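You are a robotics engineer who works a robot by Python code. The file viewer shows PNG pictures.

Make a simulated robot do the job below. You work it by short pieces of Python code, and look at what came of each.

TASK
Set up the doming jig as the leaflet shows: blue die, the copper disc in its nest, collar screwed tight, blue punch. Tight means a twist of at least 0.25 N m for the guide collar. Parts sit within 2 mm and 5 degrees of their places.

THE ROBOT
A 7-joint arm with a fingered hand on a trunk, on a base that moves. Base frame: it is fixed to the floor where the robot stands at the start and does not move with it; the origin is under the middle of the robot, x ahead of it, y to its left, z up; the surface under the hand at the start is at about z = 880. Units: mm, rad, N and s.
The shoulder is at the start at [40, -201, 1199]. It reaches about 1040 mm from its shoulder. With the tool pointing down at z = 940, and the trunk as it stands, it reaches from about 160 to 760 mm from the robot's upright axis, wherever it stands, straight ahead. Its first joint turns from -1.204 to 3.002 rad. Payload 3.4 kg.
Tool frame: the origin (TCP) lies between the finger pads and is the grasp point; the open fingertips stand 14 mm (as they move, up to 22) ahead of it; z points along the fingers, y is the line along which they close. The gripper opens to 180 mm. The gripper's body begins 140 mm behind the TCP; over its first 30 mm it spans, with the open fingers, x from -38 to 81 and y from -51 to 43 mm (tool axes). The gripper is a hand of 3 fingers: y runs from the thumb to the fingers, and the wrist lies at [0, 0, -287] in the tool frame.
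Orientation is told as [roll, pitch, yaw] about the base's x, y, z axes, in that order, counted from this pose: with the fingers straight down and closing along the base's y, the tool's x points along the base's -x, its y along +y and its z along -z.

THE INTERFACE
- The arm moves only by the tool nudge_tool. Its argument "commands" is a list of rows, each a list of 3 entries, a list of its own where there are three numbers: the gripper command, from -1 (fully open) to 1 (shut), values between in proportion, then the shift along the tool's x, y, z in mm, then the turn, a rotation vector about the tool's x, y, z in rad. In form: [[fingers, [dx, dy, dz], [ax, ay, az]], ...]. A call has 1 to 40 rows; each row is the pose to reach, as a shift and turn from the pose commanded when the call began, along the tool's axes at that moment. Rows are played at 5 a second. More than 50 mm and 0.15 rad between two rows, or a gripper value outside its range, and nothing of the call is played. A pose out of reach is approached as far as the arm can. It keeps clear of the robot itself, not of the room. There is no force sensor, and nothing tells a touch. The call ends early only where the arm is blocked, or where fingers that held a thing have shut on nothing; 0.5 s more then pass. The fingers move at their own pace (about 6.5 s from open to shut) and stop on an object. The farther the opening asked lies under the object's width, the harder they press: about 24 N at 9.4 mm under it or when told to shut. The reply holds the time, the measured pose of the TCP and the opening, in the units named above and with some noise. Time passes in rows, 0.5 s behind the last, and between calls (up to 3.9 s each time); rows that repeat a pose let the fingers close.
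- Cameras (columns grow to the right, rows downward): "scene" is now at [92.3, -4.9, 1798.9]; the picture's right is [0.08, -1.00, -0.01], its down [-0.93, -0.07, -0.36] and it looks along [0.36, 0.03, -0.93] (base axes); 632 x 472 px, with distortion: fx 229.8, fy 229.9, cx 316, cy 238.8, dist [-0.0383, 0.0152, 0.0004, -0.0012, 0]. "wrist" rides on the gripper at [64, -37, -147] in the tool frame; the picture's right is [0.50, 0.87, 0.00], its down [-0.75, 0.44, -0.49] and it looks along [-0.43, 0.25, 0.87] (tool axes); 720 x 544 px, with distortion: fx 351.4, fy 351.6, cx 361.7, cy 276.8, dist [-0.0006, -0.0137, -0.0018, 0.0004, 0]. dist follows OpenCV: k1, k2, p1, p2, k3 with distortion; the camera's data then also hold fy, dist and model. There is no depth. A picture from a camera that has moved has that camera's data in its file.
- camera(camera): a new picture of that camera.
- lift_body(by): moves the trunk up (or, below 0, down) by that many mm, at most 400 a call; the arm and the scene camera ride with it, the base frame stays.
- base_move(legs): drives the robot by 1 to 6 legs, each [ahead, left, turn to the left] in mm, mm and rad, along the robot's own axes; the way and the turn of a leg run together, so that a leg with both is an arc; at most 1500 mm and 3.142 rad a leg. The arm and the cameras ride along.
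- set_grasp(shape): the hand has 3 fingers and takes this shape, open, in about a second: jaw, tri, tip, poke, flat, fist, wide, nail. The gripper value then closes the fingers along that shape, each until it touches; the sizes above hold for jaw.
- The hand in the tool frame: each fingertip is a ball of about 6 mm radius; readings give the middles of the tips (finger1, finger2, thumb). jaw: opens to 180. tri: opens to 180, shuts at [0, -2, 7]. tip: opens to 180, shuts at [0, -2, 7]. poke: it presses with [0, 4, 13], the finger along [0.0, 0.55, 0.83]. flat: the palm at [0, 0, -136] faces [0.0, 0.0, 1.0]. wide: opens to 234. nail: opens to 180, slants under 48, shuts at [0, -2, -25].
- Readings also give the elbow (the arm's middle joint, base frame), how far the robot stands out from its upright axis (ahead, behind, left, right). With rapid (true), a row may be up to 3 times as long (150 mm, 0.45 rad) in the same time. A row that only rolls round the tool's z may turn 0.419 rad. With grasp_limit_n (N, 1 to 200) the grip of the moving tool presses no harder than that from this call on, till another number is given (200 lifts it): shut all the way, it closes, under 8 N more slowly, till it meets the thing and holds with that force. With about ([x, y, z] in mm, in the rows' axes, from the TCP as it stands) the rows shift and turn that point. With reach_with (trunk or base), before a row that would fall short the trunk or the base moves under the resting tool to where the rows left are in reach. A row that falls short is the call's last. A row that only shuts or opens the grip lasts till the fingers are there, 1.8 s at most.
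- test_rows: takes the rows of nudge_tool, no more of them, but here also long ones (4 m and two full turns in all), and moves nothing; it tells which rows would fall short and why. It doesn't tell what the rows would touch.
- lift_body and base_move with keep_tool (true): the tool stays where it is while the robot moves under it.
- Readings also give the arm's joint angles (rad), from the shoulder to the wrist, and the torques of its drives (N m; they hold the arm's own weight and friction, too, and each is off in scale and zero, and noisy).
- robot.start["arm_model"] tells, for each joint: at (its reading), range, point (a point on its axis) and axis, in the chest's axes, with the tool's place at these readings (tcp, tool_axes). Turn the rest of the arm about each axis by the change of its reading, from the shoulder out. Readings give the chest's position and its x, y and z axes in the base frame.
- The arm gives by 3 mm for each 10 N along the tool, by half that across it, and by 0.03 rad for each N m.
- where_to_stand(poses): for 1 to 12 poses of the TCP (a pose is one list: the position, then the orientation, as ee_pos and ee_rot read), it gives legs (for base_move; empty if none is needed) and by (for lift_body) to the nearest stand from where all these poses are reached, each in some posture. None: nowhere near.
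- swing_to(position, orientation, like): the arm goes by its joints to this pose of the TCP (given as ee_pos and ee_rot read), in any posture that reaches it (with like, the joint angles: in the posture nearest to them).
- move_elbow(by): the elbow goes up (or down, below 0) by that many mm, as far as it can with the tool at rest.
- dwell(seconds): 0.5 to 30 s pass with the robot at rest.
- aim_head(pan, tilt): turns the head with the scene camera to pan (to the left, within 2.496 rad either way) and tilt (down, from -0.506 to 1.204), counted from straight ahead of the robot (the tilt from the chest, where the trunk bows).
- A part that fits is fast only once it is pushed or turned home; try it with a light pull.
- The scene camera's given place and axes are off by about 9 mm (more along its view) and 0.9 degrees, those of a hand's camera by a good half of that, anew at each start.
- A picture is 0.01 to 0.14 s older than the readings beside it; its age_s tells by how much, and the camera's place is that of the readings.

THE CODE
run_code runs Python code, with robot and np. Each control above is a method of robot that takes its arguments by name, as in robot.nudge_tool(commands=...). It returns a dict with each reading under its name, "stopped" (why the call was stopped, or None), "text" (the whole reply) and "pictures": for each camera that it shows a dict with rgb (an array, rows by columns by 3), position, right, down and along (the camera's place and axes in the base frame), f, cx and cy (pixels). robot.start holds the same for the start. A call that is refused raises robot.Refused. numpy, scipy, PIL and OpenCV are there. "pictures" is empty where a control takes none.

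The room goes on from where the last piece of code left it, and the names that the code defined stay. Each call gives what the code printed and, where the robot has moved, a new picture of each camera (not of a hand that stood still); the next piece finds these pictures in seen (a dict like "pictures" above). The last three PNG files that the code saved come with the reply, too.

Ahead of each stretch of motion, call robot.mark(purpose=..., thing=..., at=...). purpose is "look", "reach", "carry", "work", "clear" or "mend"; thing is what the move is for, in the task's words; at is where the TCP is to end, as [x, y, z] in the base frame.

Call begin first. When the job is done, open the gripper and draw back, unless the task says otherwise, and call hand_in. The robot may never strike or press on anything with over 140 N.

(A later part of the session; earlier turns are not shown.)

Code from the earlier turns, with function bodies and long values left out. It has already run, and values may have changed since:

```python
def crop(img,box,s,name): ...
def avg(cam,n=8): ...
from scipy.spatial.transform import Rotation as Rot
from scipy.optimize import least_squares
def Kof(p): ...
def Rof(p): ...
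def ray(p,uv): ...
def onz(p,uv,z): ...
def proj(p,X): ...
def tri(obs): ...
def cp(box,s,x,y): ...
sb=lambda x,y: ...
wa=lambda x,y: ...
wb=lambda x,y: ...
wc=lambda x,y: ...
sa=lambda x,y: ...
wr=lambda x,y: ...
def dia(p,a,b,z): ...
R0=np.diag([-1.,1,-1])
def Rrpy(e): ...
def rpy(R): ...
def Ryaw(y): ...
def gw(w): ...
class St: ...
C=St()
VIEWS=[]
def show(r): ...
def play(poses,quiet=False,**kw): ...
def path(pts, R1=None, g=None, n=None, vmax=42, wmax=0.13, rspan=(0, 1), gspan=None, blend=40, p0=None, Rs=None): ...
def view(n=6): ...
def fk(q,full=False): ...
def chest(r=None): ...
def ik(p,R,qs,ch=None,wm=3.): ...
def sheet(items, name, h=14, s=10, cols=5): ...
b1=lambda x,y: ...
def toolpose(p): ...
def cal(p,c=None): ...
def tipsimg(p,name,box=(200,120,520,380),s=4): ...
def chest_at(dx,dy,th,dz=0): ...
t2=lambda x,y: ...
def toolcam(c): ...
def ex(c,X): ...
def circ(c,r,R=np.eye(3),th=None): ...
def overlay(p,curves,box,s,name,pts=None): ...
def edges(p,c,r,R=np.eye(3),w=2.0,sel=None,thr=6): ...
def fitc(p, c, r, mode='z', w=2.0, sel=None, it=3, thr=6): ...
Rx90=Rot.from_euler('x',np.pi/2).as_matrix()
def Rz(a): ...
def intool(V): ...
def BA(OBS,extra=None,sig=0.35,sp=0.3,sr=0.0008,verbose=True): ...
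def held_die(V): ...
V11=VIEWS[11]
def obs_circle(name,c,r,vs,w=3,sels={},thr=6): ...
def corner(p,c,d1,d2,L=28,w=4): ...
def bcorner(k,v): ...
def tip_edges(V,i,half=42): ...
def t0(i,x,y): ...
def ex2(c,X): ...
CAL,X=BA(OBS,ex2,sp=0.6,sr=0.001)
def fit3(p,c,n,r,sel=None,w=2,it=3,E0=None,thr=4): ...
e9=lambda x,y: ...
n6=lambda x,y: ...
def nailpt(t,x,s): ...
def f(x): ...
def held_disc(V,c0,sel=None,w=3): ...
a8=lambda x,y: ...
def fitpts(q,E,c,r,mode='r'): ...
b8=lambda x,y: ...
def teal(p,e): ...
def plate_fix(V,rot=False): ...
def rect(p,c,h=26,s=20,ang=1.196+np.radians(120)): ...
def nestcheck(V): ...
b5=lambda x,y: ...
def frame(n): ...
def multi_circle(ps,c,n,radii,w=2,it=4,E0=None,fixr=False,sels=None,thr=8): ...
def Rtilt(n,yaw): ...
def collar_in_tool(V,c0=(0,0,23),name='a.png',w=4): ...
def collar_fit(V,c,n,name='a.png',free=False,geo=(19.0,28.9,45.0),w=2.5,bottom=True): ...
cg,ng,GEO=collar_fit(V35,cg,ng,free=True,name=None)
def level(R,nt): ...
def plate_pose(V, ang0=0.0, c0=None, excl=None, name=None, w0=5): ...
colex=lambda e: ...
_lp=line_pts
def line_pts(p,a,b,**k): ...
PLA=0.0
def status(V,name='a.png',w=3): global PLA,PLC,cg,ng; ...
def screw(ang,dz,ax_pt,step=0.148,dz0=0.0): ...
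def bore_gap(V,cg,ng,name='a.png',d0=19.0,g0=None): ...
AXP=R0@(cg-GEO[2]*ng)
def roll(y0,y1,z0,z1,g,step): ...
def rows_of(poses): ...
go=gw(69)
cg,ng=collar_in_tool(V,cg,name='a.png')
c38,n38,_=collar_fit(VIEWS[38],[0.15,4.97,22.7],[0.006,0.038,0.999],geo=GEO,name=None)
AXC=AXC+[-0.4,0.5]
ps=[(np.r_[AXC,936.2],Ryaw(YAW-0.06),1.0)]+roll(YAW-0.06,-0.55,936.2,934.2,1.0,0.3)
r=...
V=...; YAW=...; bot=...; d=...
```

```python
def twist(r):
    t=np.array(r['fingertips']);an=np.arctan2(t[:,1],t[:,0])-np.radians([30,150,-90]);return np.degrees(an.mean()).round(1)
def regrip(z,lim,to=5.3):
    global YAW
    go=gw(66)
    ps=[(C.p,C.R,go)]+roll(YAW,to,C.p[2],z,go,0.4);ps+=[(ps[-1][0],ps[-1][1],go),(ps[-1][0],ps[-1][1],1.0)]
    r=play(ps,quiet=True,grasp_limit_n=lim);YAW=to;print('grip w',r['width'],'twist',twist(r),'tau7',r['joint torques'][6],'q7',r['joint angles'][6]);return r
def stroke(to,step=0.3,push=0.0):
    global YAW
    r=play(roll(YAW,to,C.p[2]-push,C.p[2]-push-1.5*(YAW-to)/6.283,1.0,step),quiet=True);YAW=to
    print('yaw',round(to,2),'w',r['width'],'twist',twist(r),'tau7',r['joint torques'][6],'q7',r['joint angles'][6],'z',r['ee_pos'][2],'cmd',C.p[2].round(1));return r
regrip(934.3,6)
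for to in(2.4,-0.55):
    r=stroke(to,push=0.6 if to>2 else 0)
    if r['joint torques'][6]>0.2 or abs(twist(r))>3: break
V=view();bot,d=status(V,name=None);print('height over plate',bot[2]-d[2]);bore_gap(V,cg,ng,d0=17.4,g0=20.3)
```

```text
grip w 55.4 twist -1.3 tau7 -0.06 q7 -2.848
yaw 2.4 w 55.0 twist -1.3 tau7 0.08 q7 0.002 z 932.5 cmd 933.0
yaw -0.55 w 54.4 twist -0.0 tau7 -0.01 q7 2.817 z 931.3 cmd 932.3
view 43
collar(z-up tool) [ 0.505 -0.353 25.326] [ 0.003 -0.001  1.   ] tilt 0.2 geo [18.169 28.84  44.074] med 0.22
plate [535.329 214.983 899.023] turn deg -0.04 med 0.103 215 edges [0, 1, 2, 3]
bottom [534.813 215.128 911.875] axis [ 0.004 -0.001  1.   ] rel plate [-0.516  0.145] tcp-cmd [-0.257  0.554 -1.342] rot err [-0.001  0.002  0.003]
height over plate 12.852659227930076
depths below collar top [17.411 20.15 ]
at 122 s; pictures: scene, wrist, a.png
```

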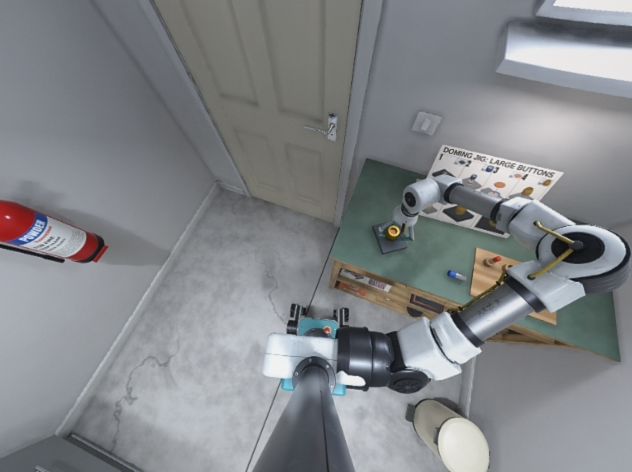

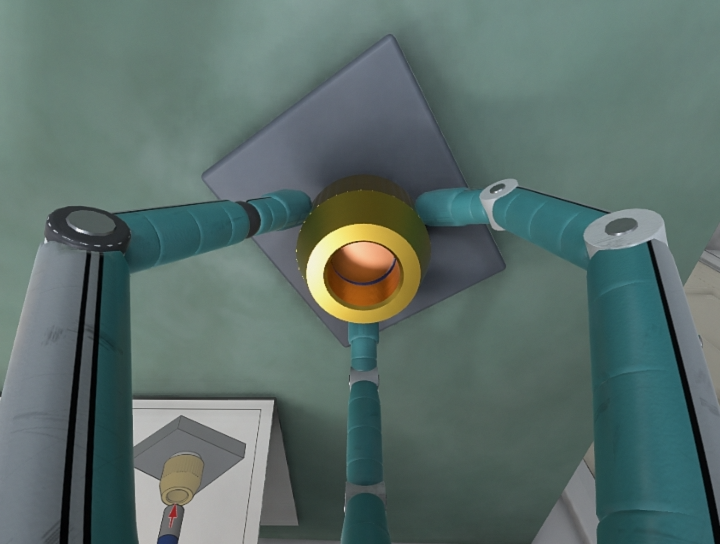

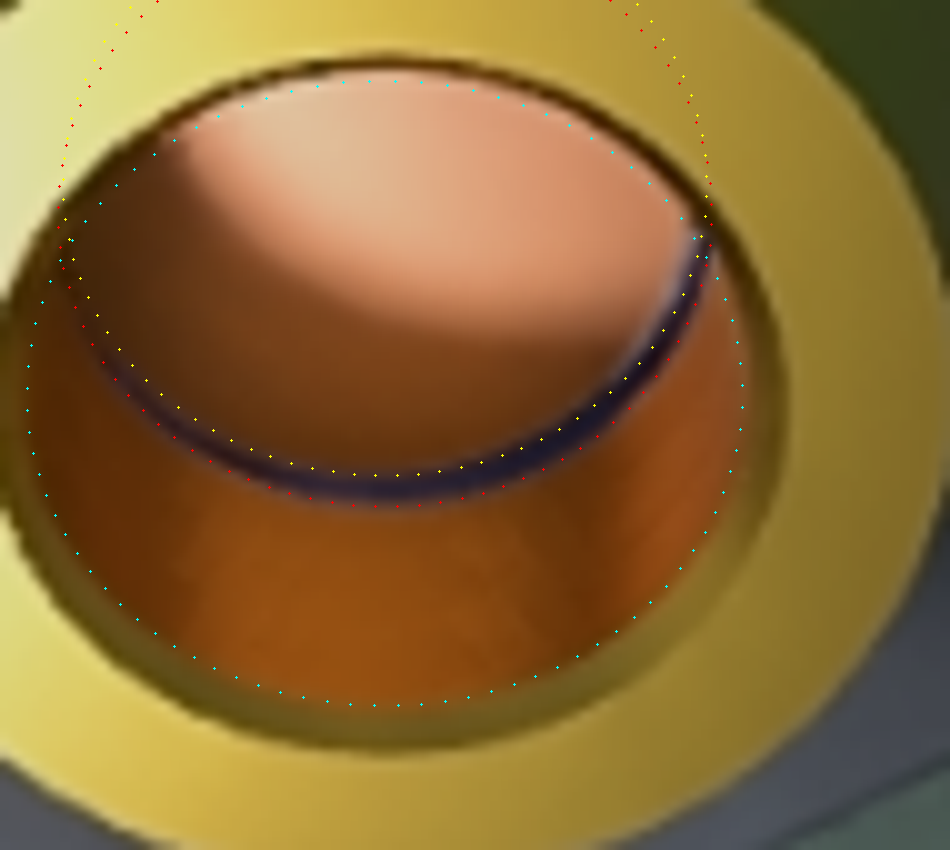

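```python
def run_down(tos,step=0.25):
    global PLA
    for i,to in enumerate(tos):
        r=stroke(to,step=step);V=view(3);d=plate_pose(V,PLA,None,excl=colex)
        if abs(r['joint torques'][6])>0.17 or abs(twist(r)+0.5)>2.5 or abs(d[3])>0.01: print('resistance');break
    return r,V
regrip(933.3,6)
r,V=run_down((3.85,2.4,0.95,-0.55))
bot,d=status(V,name=None);print('height over plate',bot[2]-d[2]);crop(V['rgb'],(280,150,450,340),5,'a.png')
```

```text
grip w 54.8 twist -0.4 tau7 0.0 q7 -2.854
yaw 3.85 w 54.3 twist -0.5 tau7 0.11 q7 -1.417 z 930.8 cmd 933.0
view 44
plate [535.97  215.77  899.041] turn deg 0.08 med 0.126 201 edges [0, 1, 2, 3]
yaw 2.4 w 54.1 twist -0.3 tau7 0.08 q7 0.0 z 931.1 cmd 932.6
view 45
plate [535.822 215.826 899.853] turn deg -0.02 med 0.115 207 edges [0, 1, 2, 3]
yaw 0.95 w 54.1 twist 0.6 tau7 0.08 q7 1.379 z 931.0 cmd 932.3
view 46
plate [537.033 215.014 900.04 ] turn deg -0.17 med 0.119 203 edges [0, 1, 2, 3]
yaw -0.55 w 54.4 twist -0.9 tau7 0.06 q7 2.813 z 929.7 cmd 931.9
view 47
plate [535.939 215.631 900.5  ] turn deg 0.06 med 0.089 215 edges [0, 1, 2, 3]
collar(z-up tool) [ 0.116  0.026 24.909] [0.004 0.006 1.   ] tilt 0.4 geo [18.169 28.841 44.074] med 0.2
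plate [535.939 215.631 900.5  ] turn deg 0.06 med 0.089 215 edges [0, 1, 2, 3]
bottom [535.4   215.707 911.9  ] axis [ 0.002 -0.001  1.   ] rel plate [-0.539  0.076] tcp-cmd [-0.41   0.649 -1.521] rot err [ 0.004 -0.004 -0.001]
height over plate 11.399586439586415
at 136 s; pictures: scene, wrist, a.png
```

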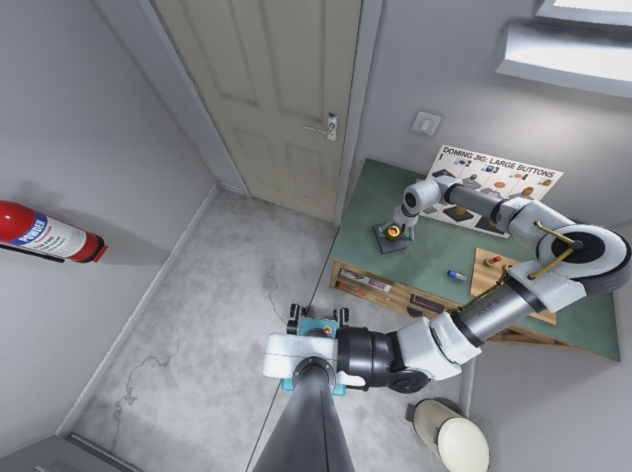

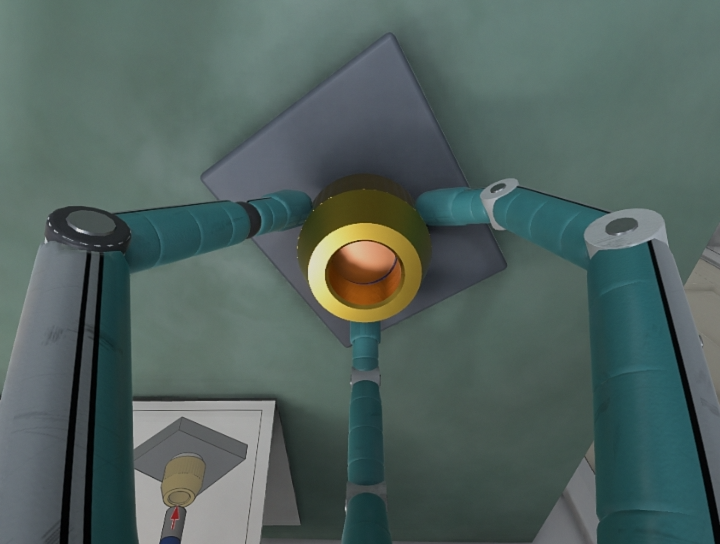

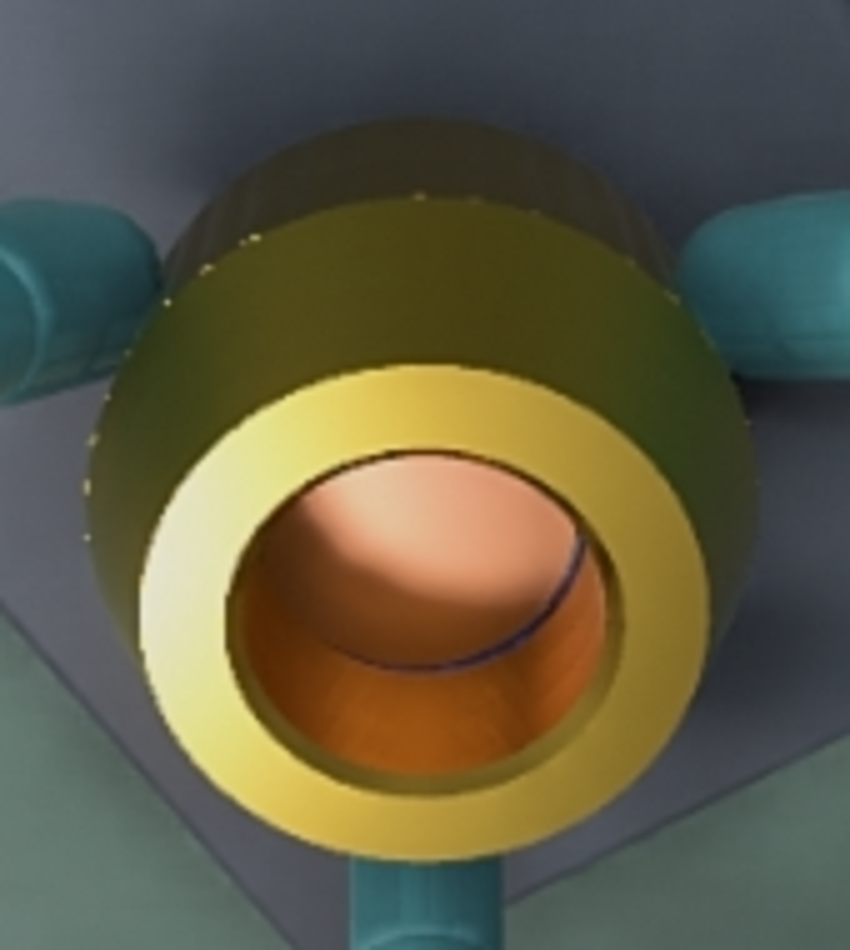

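```python
regrip(931.8,6)
r,V=run_down((4.3,3.3,2.3,1.3,0.4,-0.55))
bot,d=status(V,name=None);print('height over plate',bot[2]-d[2]);crop(V['rgb'],(280,150,450,340),5,'a.png');show(r)
```

```text
grip w 54.9 twist -0.4 tau7 0.0 q7 -2.848
yaw 4.3 w 54.9 twist -0.5 tau7 0.07 q7 -1.859 z 930.7 cmd 931.6
view 48
plate [535.167 215.113 900.905] turn deg -0.06 med 0.096 140 edges [0, 1, 3]
yaw 3.3 w 55.0 twist 0.5 tau7 0.02 q7 -0.88 z 929.0 cmd 931.3
view 49
plate [536.243 216.343 900.664] turn deg -0.06 med 0.156 226 edges [0, 1, 2, 3]
yaw 2.3 w 54.8 twist -0.9 tau7 0.23 q7 0.084 z 929.2 cmd 931.1
view 50
plate [534.943 216.107 899.577] turn deg 0.09 med 0.095 213 edges [0, 1, 2, 3]
resistance
collar(z-up tool) [-0.74   0.46  24.361] [0.004 0.007 1.   ] tilt 0.4 geo [18.169 28.841 44.074] med 0.21
plate [534.943 216.107 899.577] turn deg 0.09 med 0.095 213 edges [0, 1, 2, 3]
bottom [535.525 215.94  910.425] axis [-0.002 -0.001  1.   ] rel plate [ 0.582 -0.166] tcp-cmd [ 0.018  1.365 -1.415] rot err [-0.001  0.005  0.01 ]
height over plate 10.848295114305984
t 147.3 pos [536.7, 216.2, 929.2] rot [0.005, 0.0, 2.307] w 54.8 stopped None
  tips [[27.9, 17.5, 7.1], [-26.0, 17.6, 6.4], [-0.5, -33.6, 6.0]]
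  q [-0.705, 2.265, 0.534, 1.85, -1.175, 1.126, 0.084] tau [17.64, 8.86, 8.84, -2.57, 0.61, -0.51, 0.23]
  elbow [338.3, -37.8, 1365.4] chest [31.2, 389.0, 1199.0] out [583.0, 261.0, 262.0, 580.0]
at 147 s; pictures: scene, wrist, a.png
```

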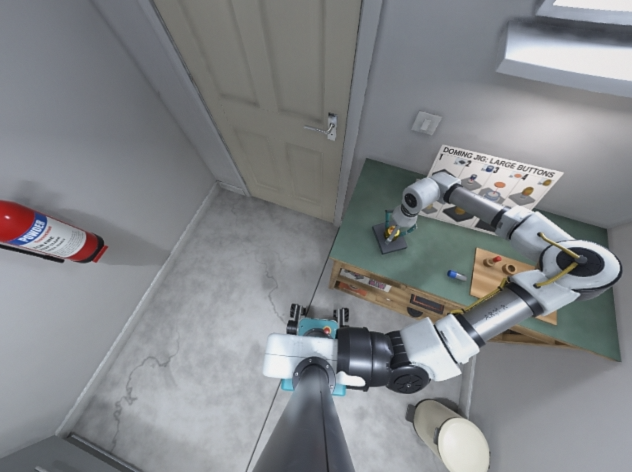

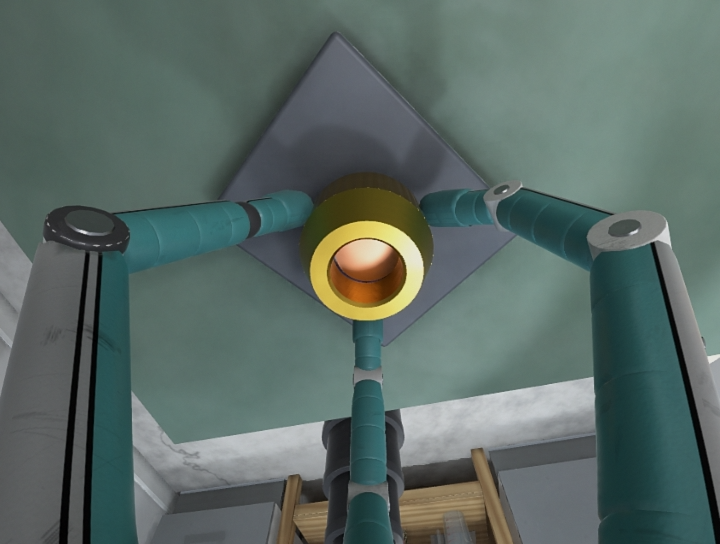

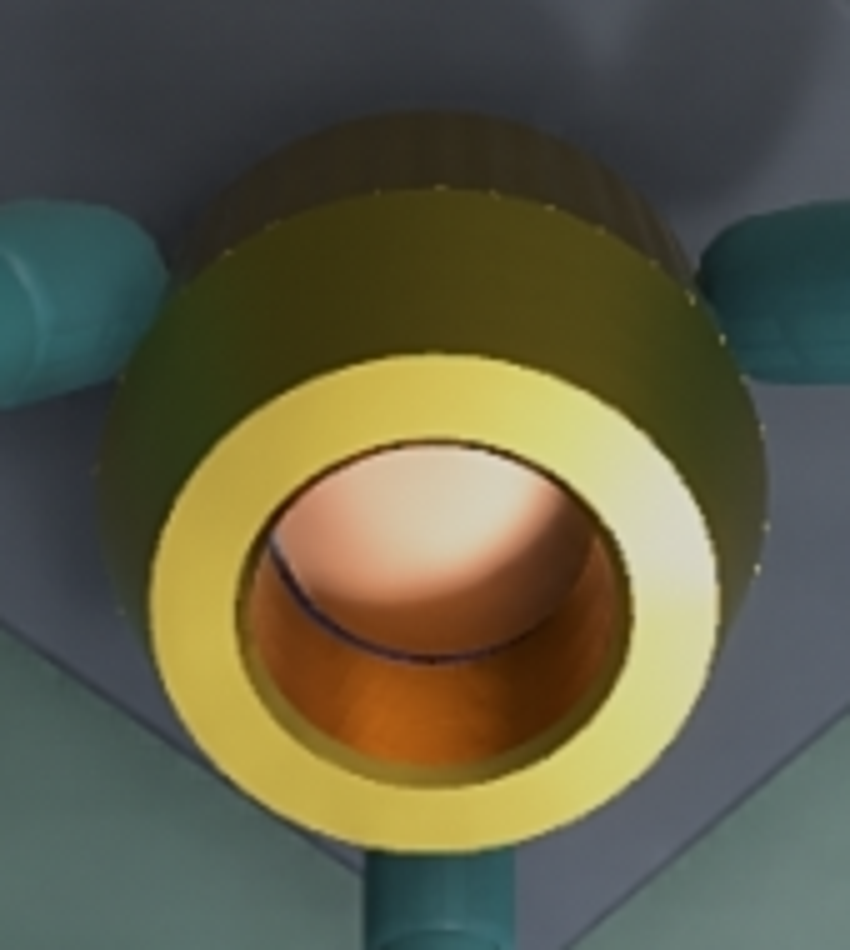

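```python
r=play([(C.p-[0,0,1.5],C.R,1.0),(C.p-[0,0,2.5],C.R,1.0)]+roll(YAW,YAW-0.15,C.p[2]-2.5,C.p[2]-2.5,1.0,0.08),quiet=True,grasp_limit_n=18);YAW-=0.15
for i in range(6):
    V=view(3);d=plate_pose(V,PLA,None,excl=colex);a,b=toolpose(V)
    print('yaw',round(YAW,2),'tau7',r['joint torques'][6],'twist',twist(r),'lag',round(r['ee_rot'][2]-YAW,3),round(rpy(b)[2]-YAW,3),'w',r['width'])
    if r['joint torques'][6]>0.52 or abs(d[3])>0.012 or i==5: break
    r=stroke(YAW-0.15,step=0.08)
crop(V['rgb'],(280,150,450,340),5,'a.png')
```

```text
view 51
plate [535.938 215.976 899.11 ] turn deg -0.01 med 0.083 206 edges [0, 1, 2, 3]
yaw 2.15 tau7 0.51 twist -1.8 lag 0.018 0.017 w 53.4
yaw 2.0 w 53.6 twist -1.8 tau7 0.78 q7 0.36 z 930.0 cmd 928.5
view 52
plate [535.764 216.944 900.585] turn deg -0.15 med 0.082 207 edges [0, 1, 2, 3]
yaw 2.0 tau7 0.78 twist -1.8 lag 0.016 0.016 w 53.6
at 150 s; pictures: scene, wrist, a.png
```

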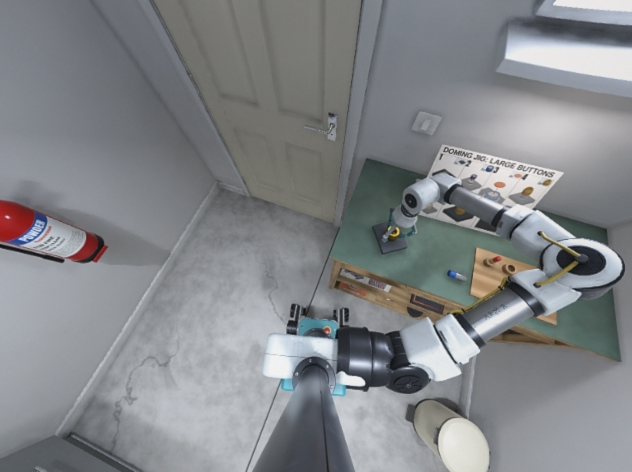

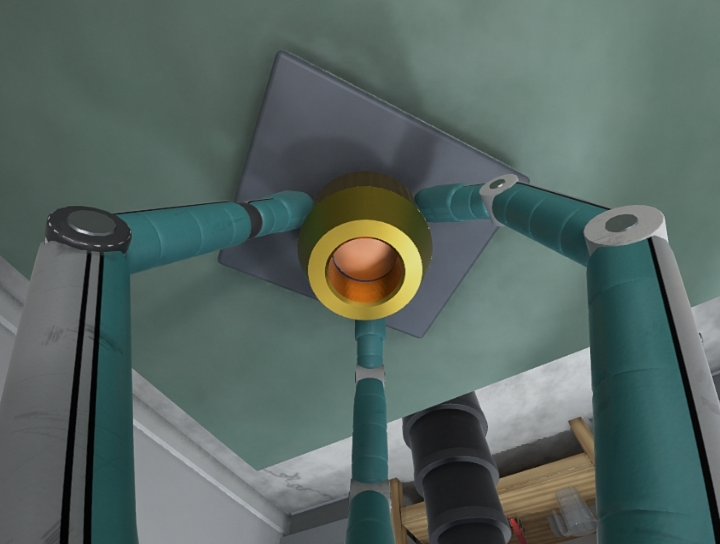

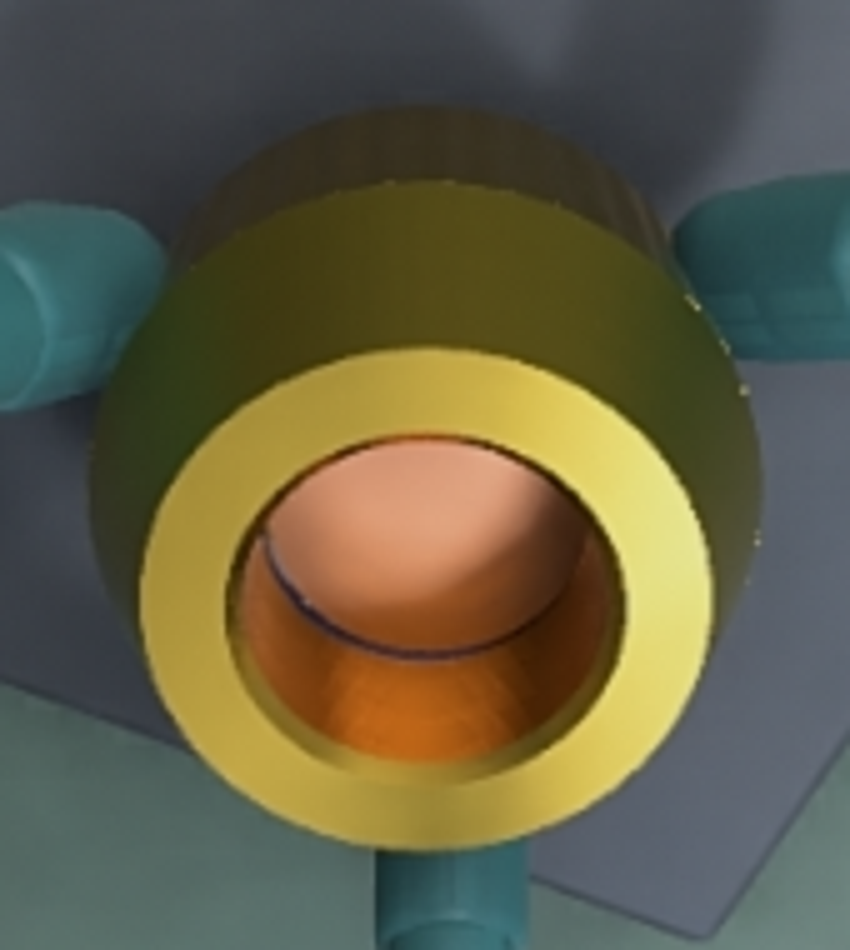

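```python
bot,d=status(V,name=None);print('collar top z',bot[2]-d[2]+900+44.07)
# punch: fit a cylinder to its outline in several views
def cyl_sil(p,c,ax,r,s0,s1,n=12):
    w=p['position']-c;w=w-ax*(w@ax);D=np.linalg.norm(w);w/=D;t=np.cross(ax,w);co=r/D;si=np.sqrt(1-co*co)
    return [(c+s0*ax+r*(co*w+sg*si*t),c+s1*ax+r*(co*w+sg*si*t)) for sg in(1,-1)]
p11=cal(V11)
A=onz(p11,b5(935,808),893.4);Bq=onz(p11,b5(640,806),893.4);print(A,Bq)
l=[onz(p11,b5(*t),893.4) for t in[(650,704),(1080,707),(905,913),(1050,912)]];print(l)
h=l[1]-l[0];h/=np.linalg.norm(h);print('dir',h,'width',np.cross(h,l[0]-l[2])[2])
Hc=np.array([442.,-40,893.4])
def Fh(h): 
    e=np.cross([0,0,1.],h) if abs(h[2])<0.9 else np.cross([0,1.,0],h);e/=np.linalg.norm(e);return np.c_[e,np.cross(h,e),h]
def punch_curves(p,H,h,r=13.4,L=70,blue=24,dome=6):
    F=Fh(h);return [circ(H,r-3,F),circ(H-3*h,r,F),circ(H-blue*h,r,F),circ(H-(L-dome)*h,r,F),circ(H-L*h,3,F)]+[np.vstack([np.linspace(a,b,30) for a,b in cyl_sil(p,H,h,r,-3,-(L-dome))])]
mid=(l[1]+l[3])/2;Hc=mid+h*((onz(p11,b5(1065,810),893.4)-mid)@h+3);print('head',Hc)
for vv,box,s,nm in((11,(480,120,620,200),9,'a.png'),(2,(535,420,615,520),9,'b.png'),(33,(255,0,395,70),9,'c.png')):
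    p=cal(VIEWS[vv]);overlay(p,punch_curves(p,Hc,h),box,s,nm)
```

```text
collar(z-up tool) [-0.962 -0.416 24.869] [0.003 0.005 1.   ] tilt 0.3 geo [18.169 28.84  44.074] med 0.23
plate [535.764 216.944 900.585] turn deg -0.15 med 0.082 207 edges [0, 1, 2, 3]
bottom [536.342 216.661 911.419] axis [-0.004 -0.003  1.   ] rel plate [ 0.578 -0.282] tcp-cmd [-0.441  1.647  1.765] rot err [0.003 0.002 0.016]
collar top z 954.9036502194148
[445.477 -60.284 893.4  ] [ 441.798 -101.496  893.4  ]
[array([ 428.352, -101.715,  893.4  ]), array([433.487, -43.058, 893.4  ]), array([460.017, -61.702, 893.4  ]), array([461.592, -40.807, 893.4  ])]
dir [0.087 0.996 0.   ] width 28.05446925388736
head [447.797 -38.998 893.4  ]
at 150 s; pictures: a.png, b.png, c.png
```

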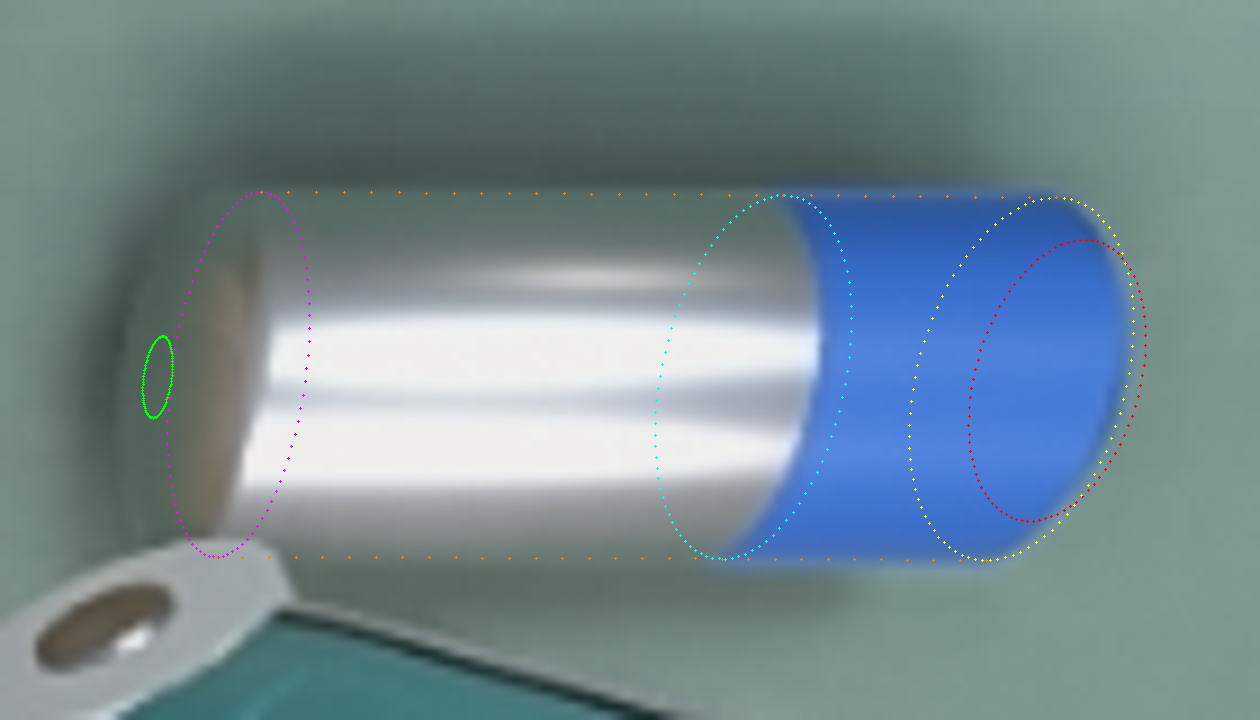

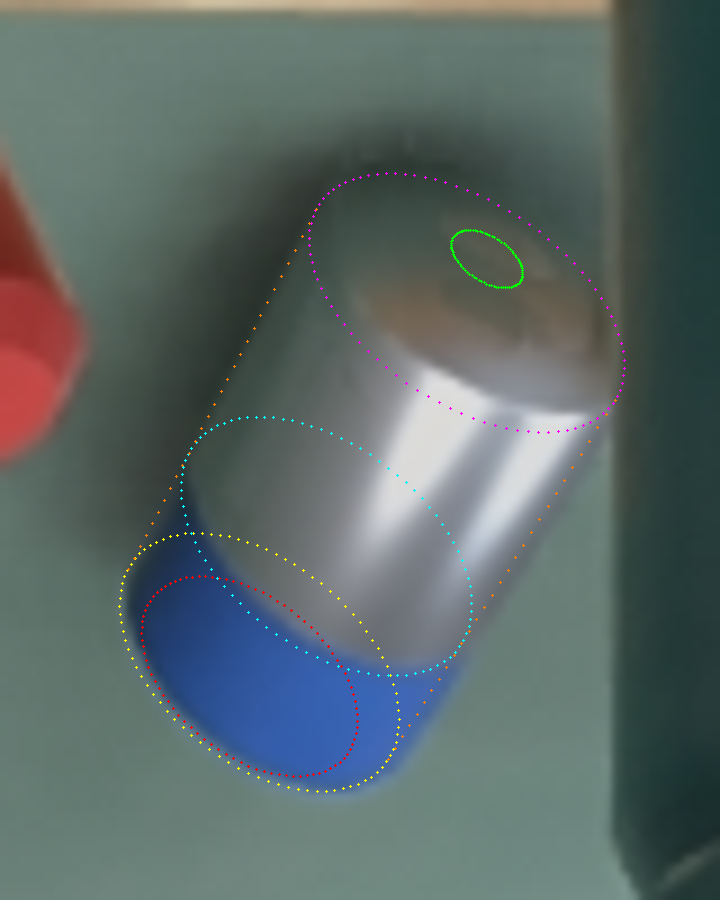

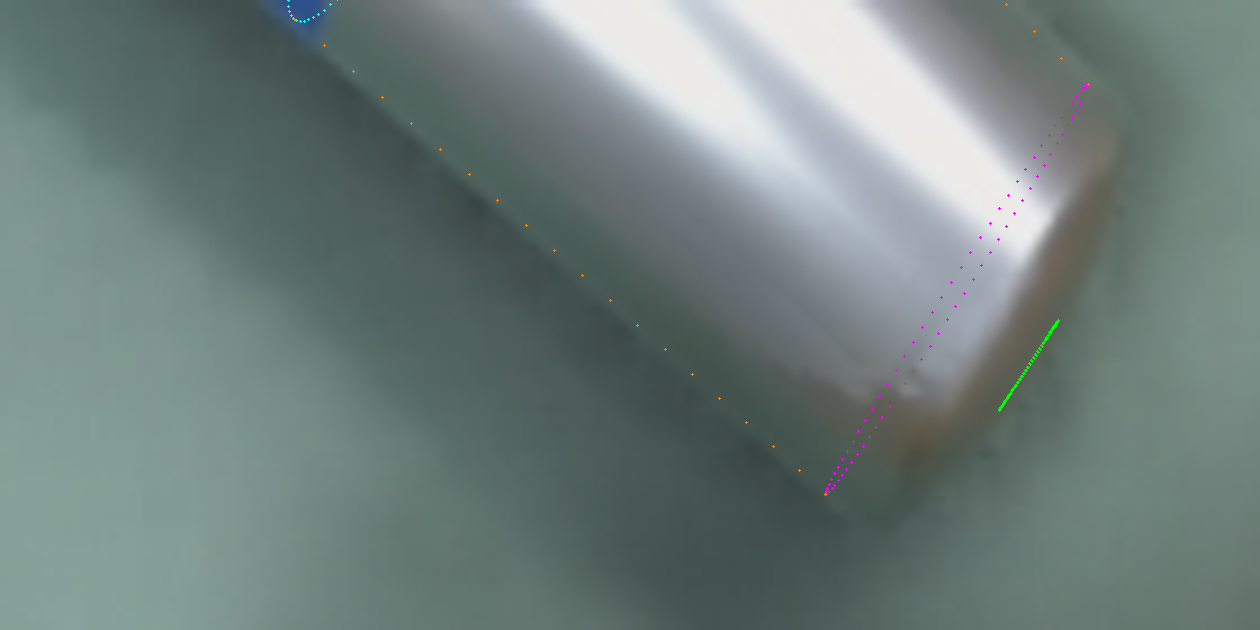

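```python
Hc=np.array([447.7,-40,893.6]);Rp=Ryaw(3.578);f1=np.array([0.866,0.5,0]);ht=Rp.T@h;print(ht)
HT=6.5*f1+27*ht+np.array([0,0,5.5])   # head centre in the tool frame
Pp=Hc-Rp@HT;print('pick',Pp)
def Rins(az): return Rz(np.radians(az-90))@Rx90@Rz(np.radians(5))@Rp
def sub(ps,k): return ps[k-1::k]+[ps[-1]]
for az in(90,75,60,45):
    Ri=Rins(az);Pi=np.array([535.8,215.7,1012])-Ri@HT
    seq=[(C.p+[0,0,75],C.R,0),(Pp+[0,0,100],Rp,0),(Pp,Rp,0)]+sub(path([Pp+[0,0,140],Pi+[0,0,55]],Ri,p0=Pp,Rs=Rp,rspan=(0.2,1),wmax=0.145),1)[:-1]+[(Pi,Ri,0)]
    t=robot.test_rows(commands=rows_of(seq));print(az,len(seq),Pi,'wrist',Pi+Ri@[0,0,-287],t['text'].split('\n')[0])
    print('   ',*ik(Pi,Ri,np.array([-0.7,1.5,0,1.8,0,1.2,-2.3])))
```

```text
[ 0.5   -0.866  0.   ]
pick [438.87  -66.331 899.1  ]
90 26 [529.299 210.2   985.   ] wrist [529.299 -76.8   985.   ] every row is in reach
    [ 0.022  1.077 -0.158  1.513 -0.444  1.355 -2.312] 0.010968330726929425 0.6521843630448889 [ 173.127 -124.804 1009.879]
75 26 [528.097 212.07  985.   ] wrist [453.815 -65.151 985.   ] every row is in reach
    [-0.297  0.945  0.179  1.742 -0.554  1.081 -2.231] 0.0016993662846671983 0.7709871340550838 [  98.033 -118.083  980.325]
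60 26 [527.42  214.188 985.   ] wrist [383.92  -34.362 985.   ] every row is in reach
    [-0.471  0.782  0.335  1.95  -0.699  0.807 -2.149] 0.013872316605218735 0.5631410123730782 [ 31.189 -94.108 954.218]
45 27 [527.314 216.408 985.   ] wrist [324.374  13.468 985.   ] every row is in reach
    [-0.504  0.537  0.417  2.114 -1.044  0.629 -1.925] 0.03049240770775709 0.3993456405268696 [-22.275 -32.897 909.489]
at 150 s; pictures: scene, wrist
```

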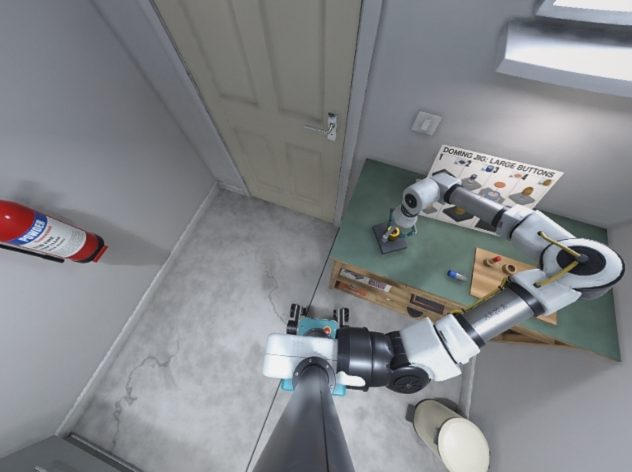

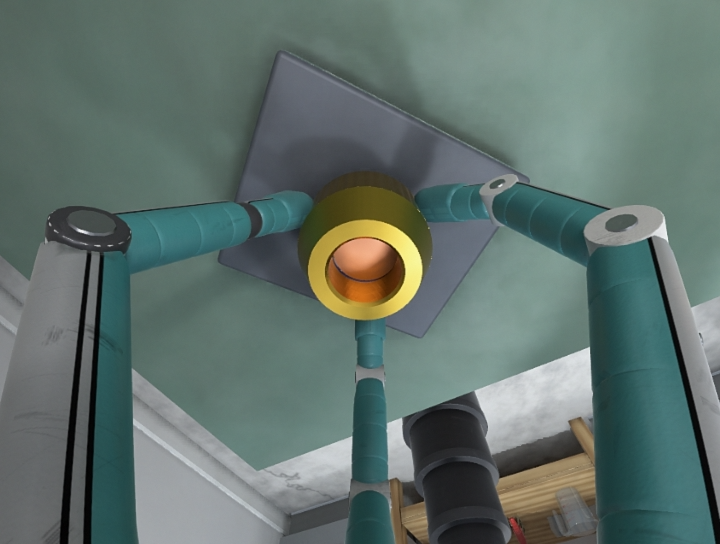

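```python
robot.mark(purpose='clear',thing='guide collar',at=[536,215,1000])
s=C.p+[0,0,2.5]
r=play([(s,C.R,1.0),(s,C.R,gw(68))],quiet=True,grasp_limit_n=20)
robot.mark(purpose='reach',thing='blue punch',at=list(map(float,Pp)))
ps=path([C.p+[0,0,85],Pp+[0,0,110],Pp+[0,-0.5,40]],Rp,rspan=(0.15,0.95),wmax=0.145,blend=45)
ps=[(p_,R_,gw(68) if i<10 else gw(56)) for i,(p_,R_,_) in enumerate(ps)]
r=play(ps);V=view();a,b=toolpose(V);print(a,rpy(b),a-C.p)
p=cal(V);overlay(p,punch_curves(p,Hc,h,r=13.6,L=70,blue=25,dome=3),(280,130,460,310),6,'a.png')
```

```text
t 156.9 pos [437.7, -66.0, 938.1] rot [-0.002, -0.002, -2.705] w 55.5 stopped None
  tips [[29.5, 16.9, 6.8], [-28.7, 16.9, 6.4], [-0.6, -34.5, 8.3]]
  q [-0.668, 1.281, 1.023, 1.874, -1.709, 1.887, -1.754] tau [4.8, 15.03, 9.81, 2.29, 0.54, -0.09, -0.04]
  elbow [117.1, -179.2, 1126.2] chest [27.4, 387.1, 1198.7] out [411.0, 261.0, 261.0, 668.0]
  cmd [438.87  -66.831 939.1  ] [ 0.     0.    -2.705]
view 53
[436.09 -66.09 939.33] [-0.001 -0.004 -2.705] [-2.78   0.741  0.23 ]
at 157 s; pictures: scene, wrist, a.png
```

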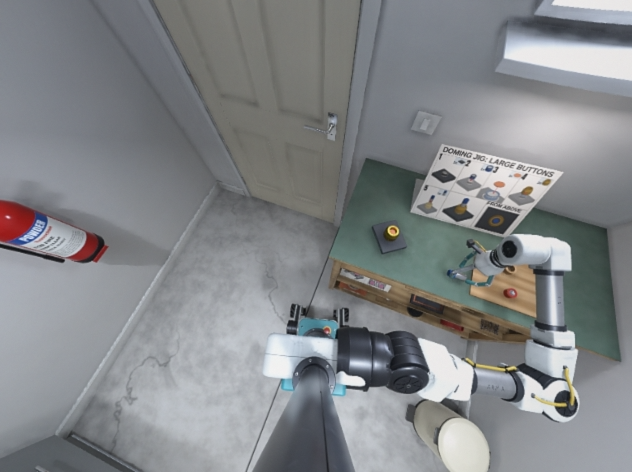

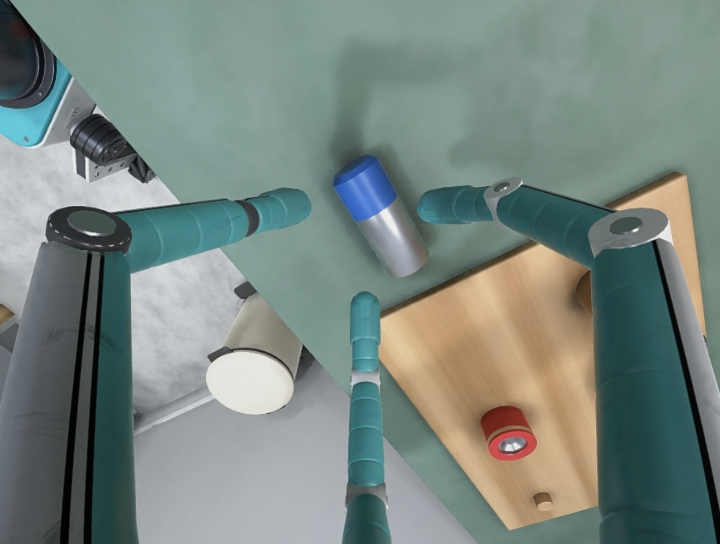

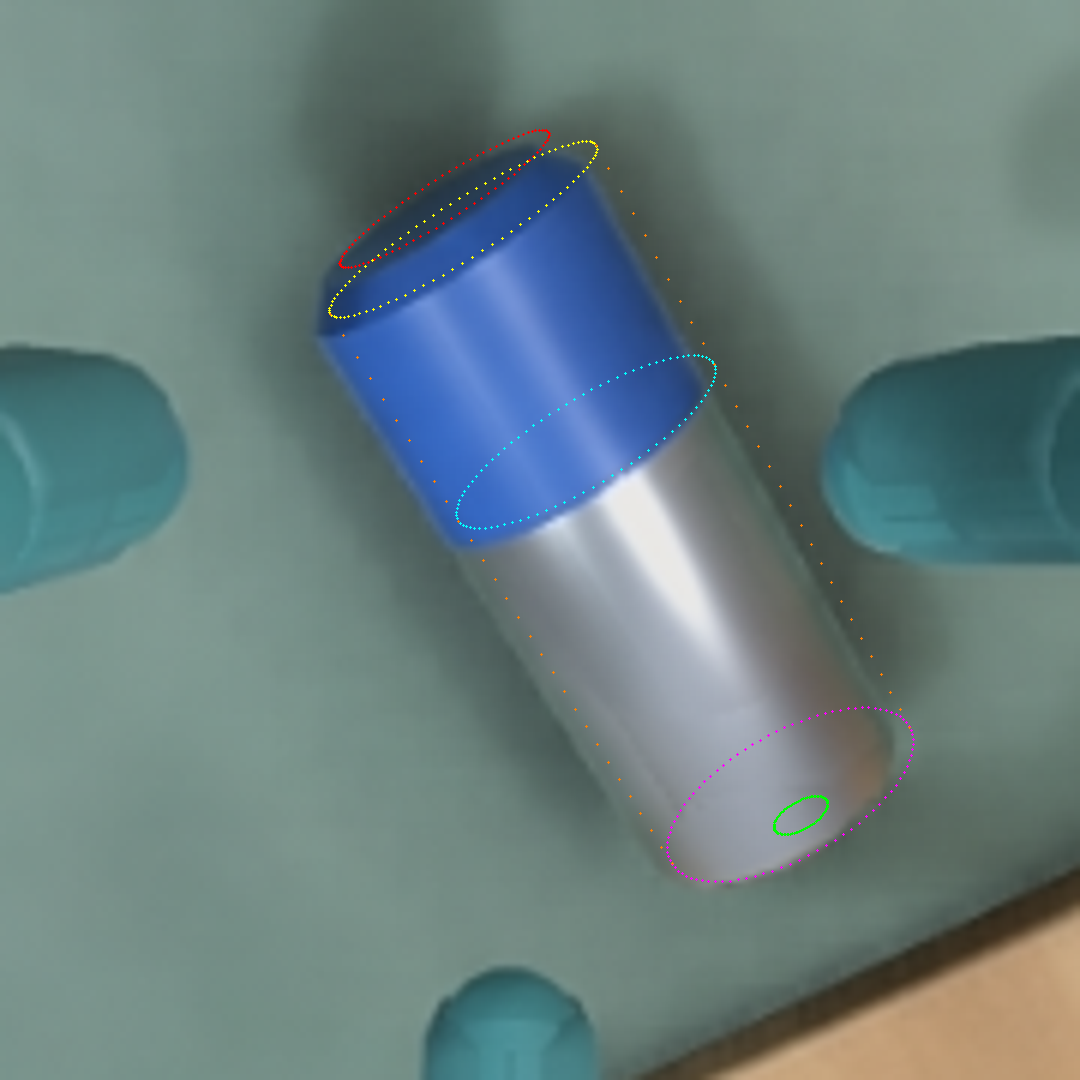

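```python
V53=VIEWS[53];p=cal(V53)
def punch_obs(p,H,h,G,w=2.5,mask=None,thr=2.5):
    r,ch,bl,Lc=G;F=Fh(h);o=p['position'];data=[]
    ok=lambda e:not(mask and mask(e))
    for A,Bb in cyl_sil(p,H,h,r,-ch-1,-Lc+2):
        E=np.array([e for e in _lp(p,A,Bb,w=w,n=60,thr=thr) if ok(e)])
        if len(E): data.append(('s',E))
    for k,dd in((1,ch),(2,bl),(3,Lc)):
        c=H-dd*h;uc=proj(p,c)[0];wv=o-c;wv-=h*(wv@h);wv/=np.linalg.norm(wv);t=proj(p,c+np.cross(h,wv))[0]-uc;nn=np.array([t[1],-t[0]])/np.linalg.norm(t);m=(proj(p,c+r*wv)[0]-uc)@nn
        E=edges(p,c,r,F,w=w,sel=lambda a:((a-uc)@nn)/m>0.4 and ok(a),thr=4)
        if len(E): data.append((k,E))
    return data
def punch_res(p,data,H,h,G):
    o=p['position'];out=[];F=Fh(h)
    for k,E in data:
        if k=='s':
            D=np.array([ray(p,e)[1] for e in E]);N=np.cross(D,h);N/=np.linalg.norm(N,axis=1)[:,None];out.append((abs(N@(H-o))-G[0])*351/np.linalg.norm(H-30*h-o))
        else:
            c=H-G[k]*h;Q=circ(c,G[0],F,np.linspace(0,2*np.pi,241));Q=Q[(Q-c)@(o-c)>0];U=proj(p,Q);T=proj(p,Q+0.01*np.cross(h,Q-c))-U;T/=np.linalg.norm(T,axis=1)[:,None]
            j=np.linalg.norm(E[:,None]-U[None],axis=2).argmin(1);dd=E-U[j];out.append(dd[:,0]*T[j,1]-dd[:,1]*T[j,0])
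    return np.concatenate(out)
G=np.array([13.6,3.,25.,66.]);H=Hc+[-1.8,-0.8,0];hh=h.copy()
for it in range(3):
    data=punch_obs(p,H,hh,G,w=2 if it==0 else 1.3)
    un=lambda x:(np.r_[x[:2],880+x[3]],np.array([np.cos(x[2]),np.sin(x[2]),0]),np.r_[x[3],3,x[4:6]])
    s=least_squares(lambda x:punch_res(p,data,*un(x)),np.r_[H[:2],np.arctan2(hh[1],hh[0]),G[0],G[2:]],loss='soft_l1',f_scale=0.2,x_scale=[1,1,.02,1,1,1]);H,hh,G=un(s.x)
print(H,hh,G,np.median(abs(s.fun)))
overlay(p,punch_curves(p,H,hh,r=G[0],L=G[3]+3,blue=G[2],dome=3),(280,130,460,310),6,'a.png',pts=np.vstack([e for _,e in data]))
a,b=toolpose(V53);print('head in tool',b.T@(H-a),b.T@hh,'wanted',HT)
```

```text
[445.756 -40.374 893.945] [0.081 0.997 0.   ] [13.945  3.    25.074 65.687] 0.10410533030075247
head in tool [ 19.816 -19.176  45.322] [ 0.494 -0.869 -0.001] wanted [ 19.132 -20.131   5.5  ]
at 157 s; pictures: a.png
```

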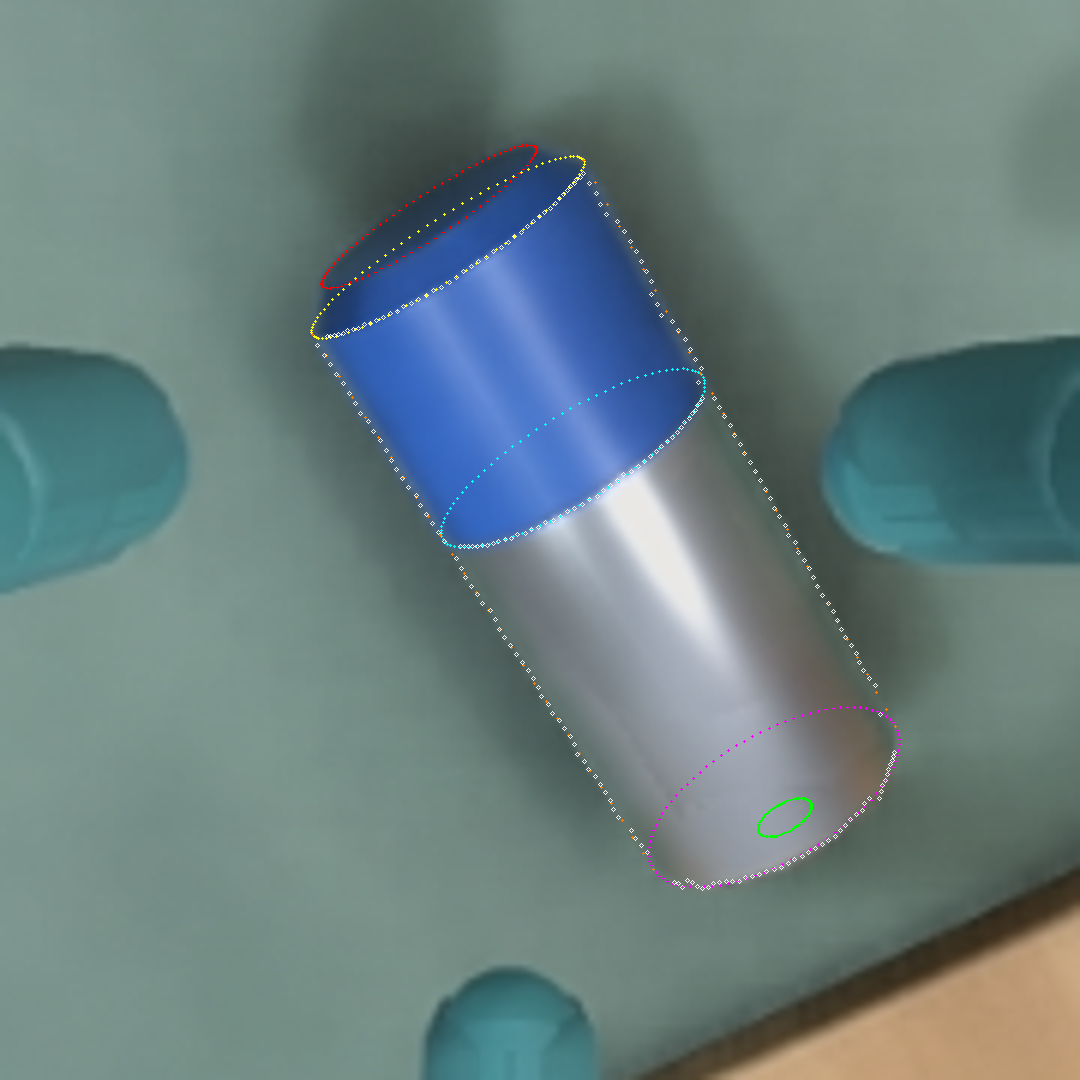

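```python
tgt=C.p+C.R@(b.T@(H-a)-HT)
ps=path([tgt],g=gw(50),n=5)+[(tgt,C.R,gw(50)),(tgt,C.R,1.0),(tgt,C.R,1.0)]
r=play(ps,grasp_limit_n=18);V=view();a,b=toolpose(V);print(a,rpy(b),a-C.p)
def tview(V):
    q=dict(toolcam(CAL));q['rgb']=V['rgb'];return q
q=tview(V);overlay(q,punch_curves(q,HT,ht,r=13.8,L=69,blue=25,dome=3),(280,140,480,340),5,'a.png')
```

```text
t 160.0 pos [439.6, -67.3, 898.8] rot [-0.002, -0.002, -2.707] w 28.1 stopped None
  tips [[25.2, 13.3, 8.3], [-6.0, -2.3, 1.6], [0.1, -11.2, 3.4]]
  q [-0.686, 1.26, 0.946, 1.871, -1.747, 1.798, -1.765] tau [5.76, 15.87, 10.56, 2.65, 0.75, -0.28, 0.04]
  elbow [109.8, -175.2, 1119.3] chest [27.5, 386.9, 1198.7] out [413.0, 261.0, 261.0, 668.0]
  cmd [439.893 -67.408 899.278] [ 0.     0.    -2.705]
view 54
[439.469 -67.09  899.924] [-0.001 -0.006 -2.707] [-0.424  0.318  0.646]
at 160 s; pictures: scene, wrist, a.png
```

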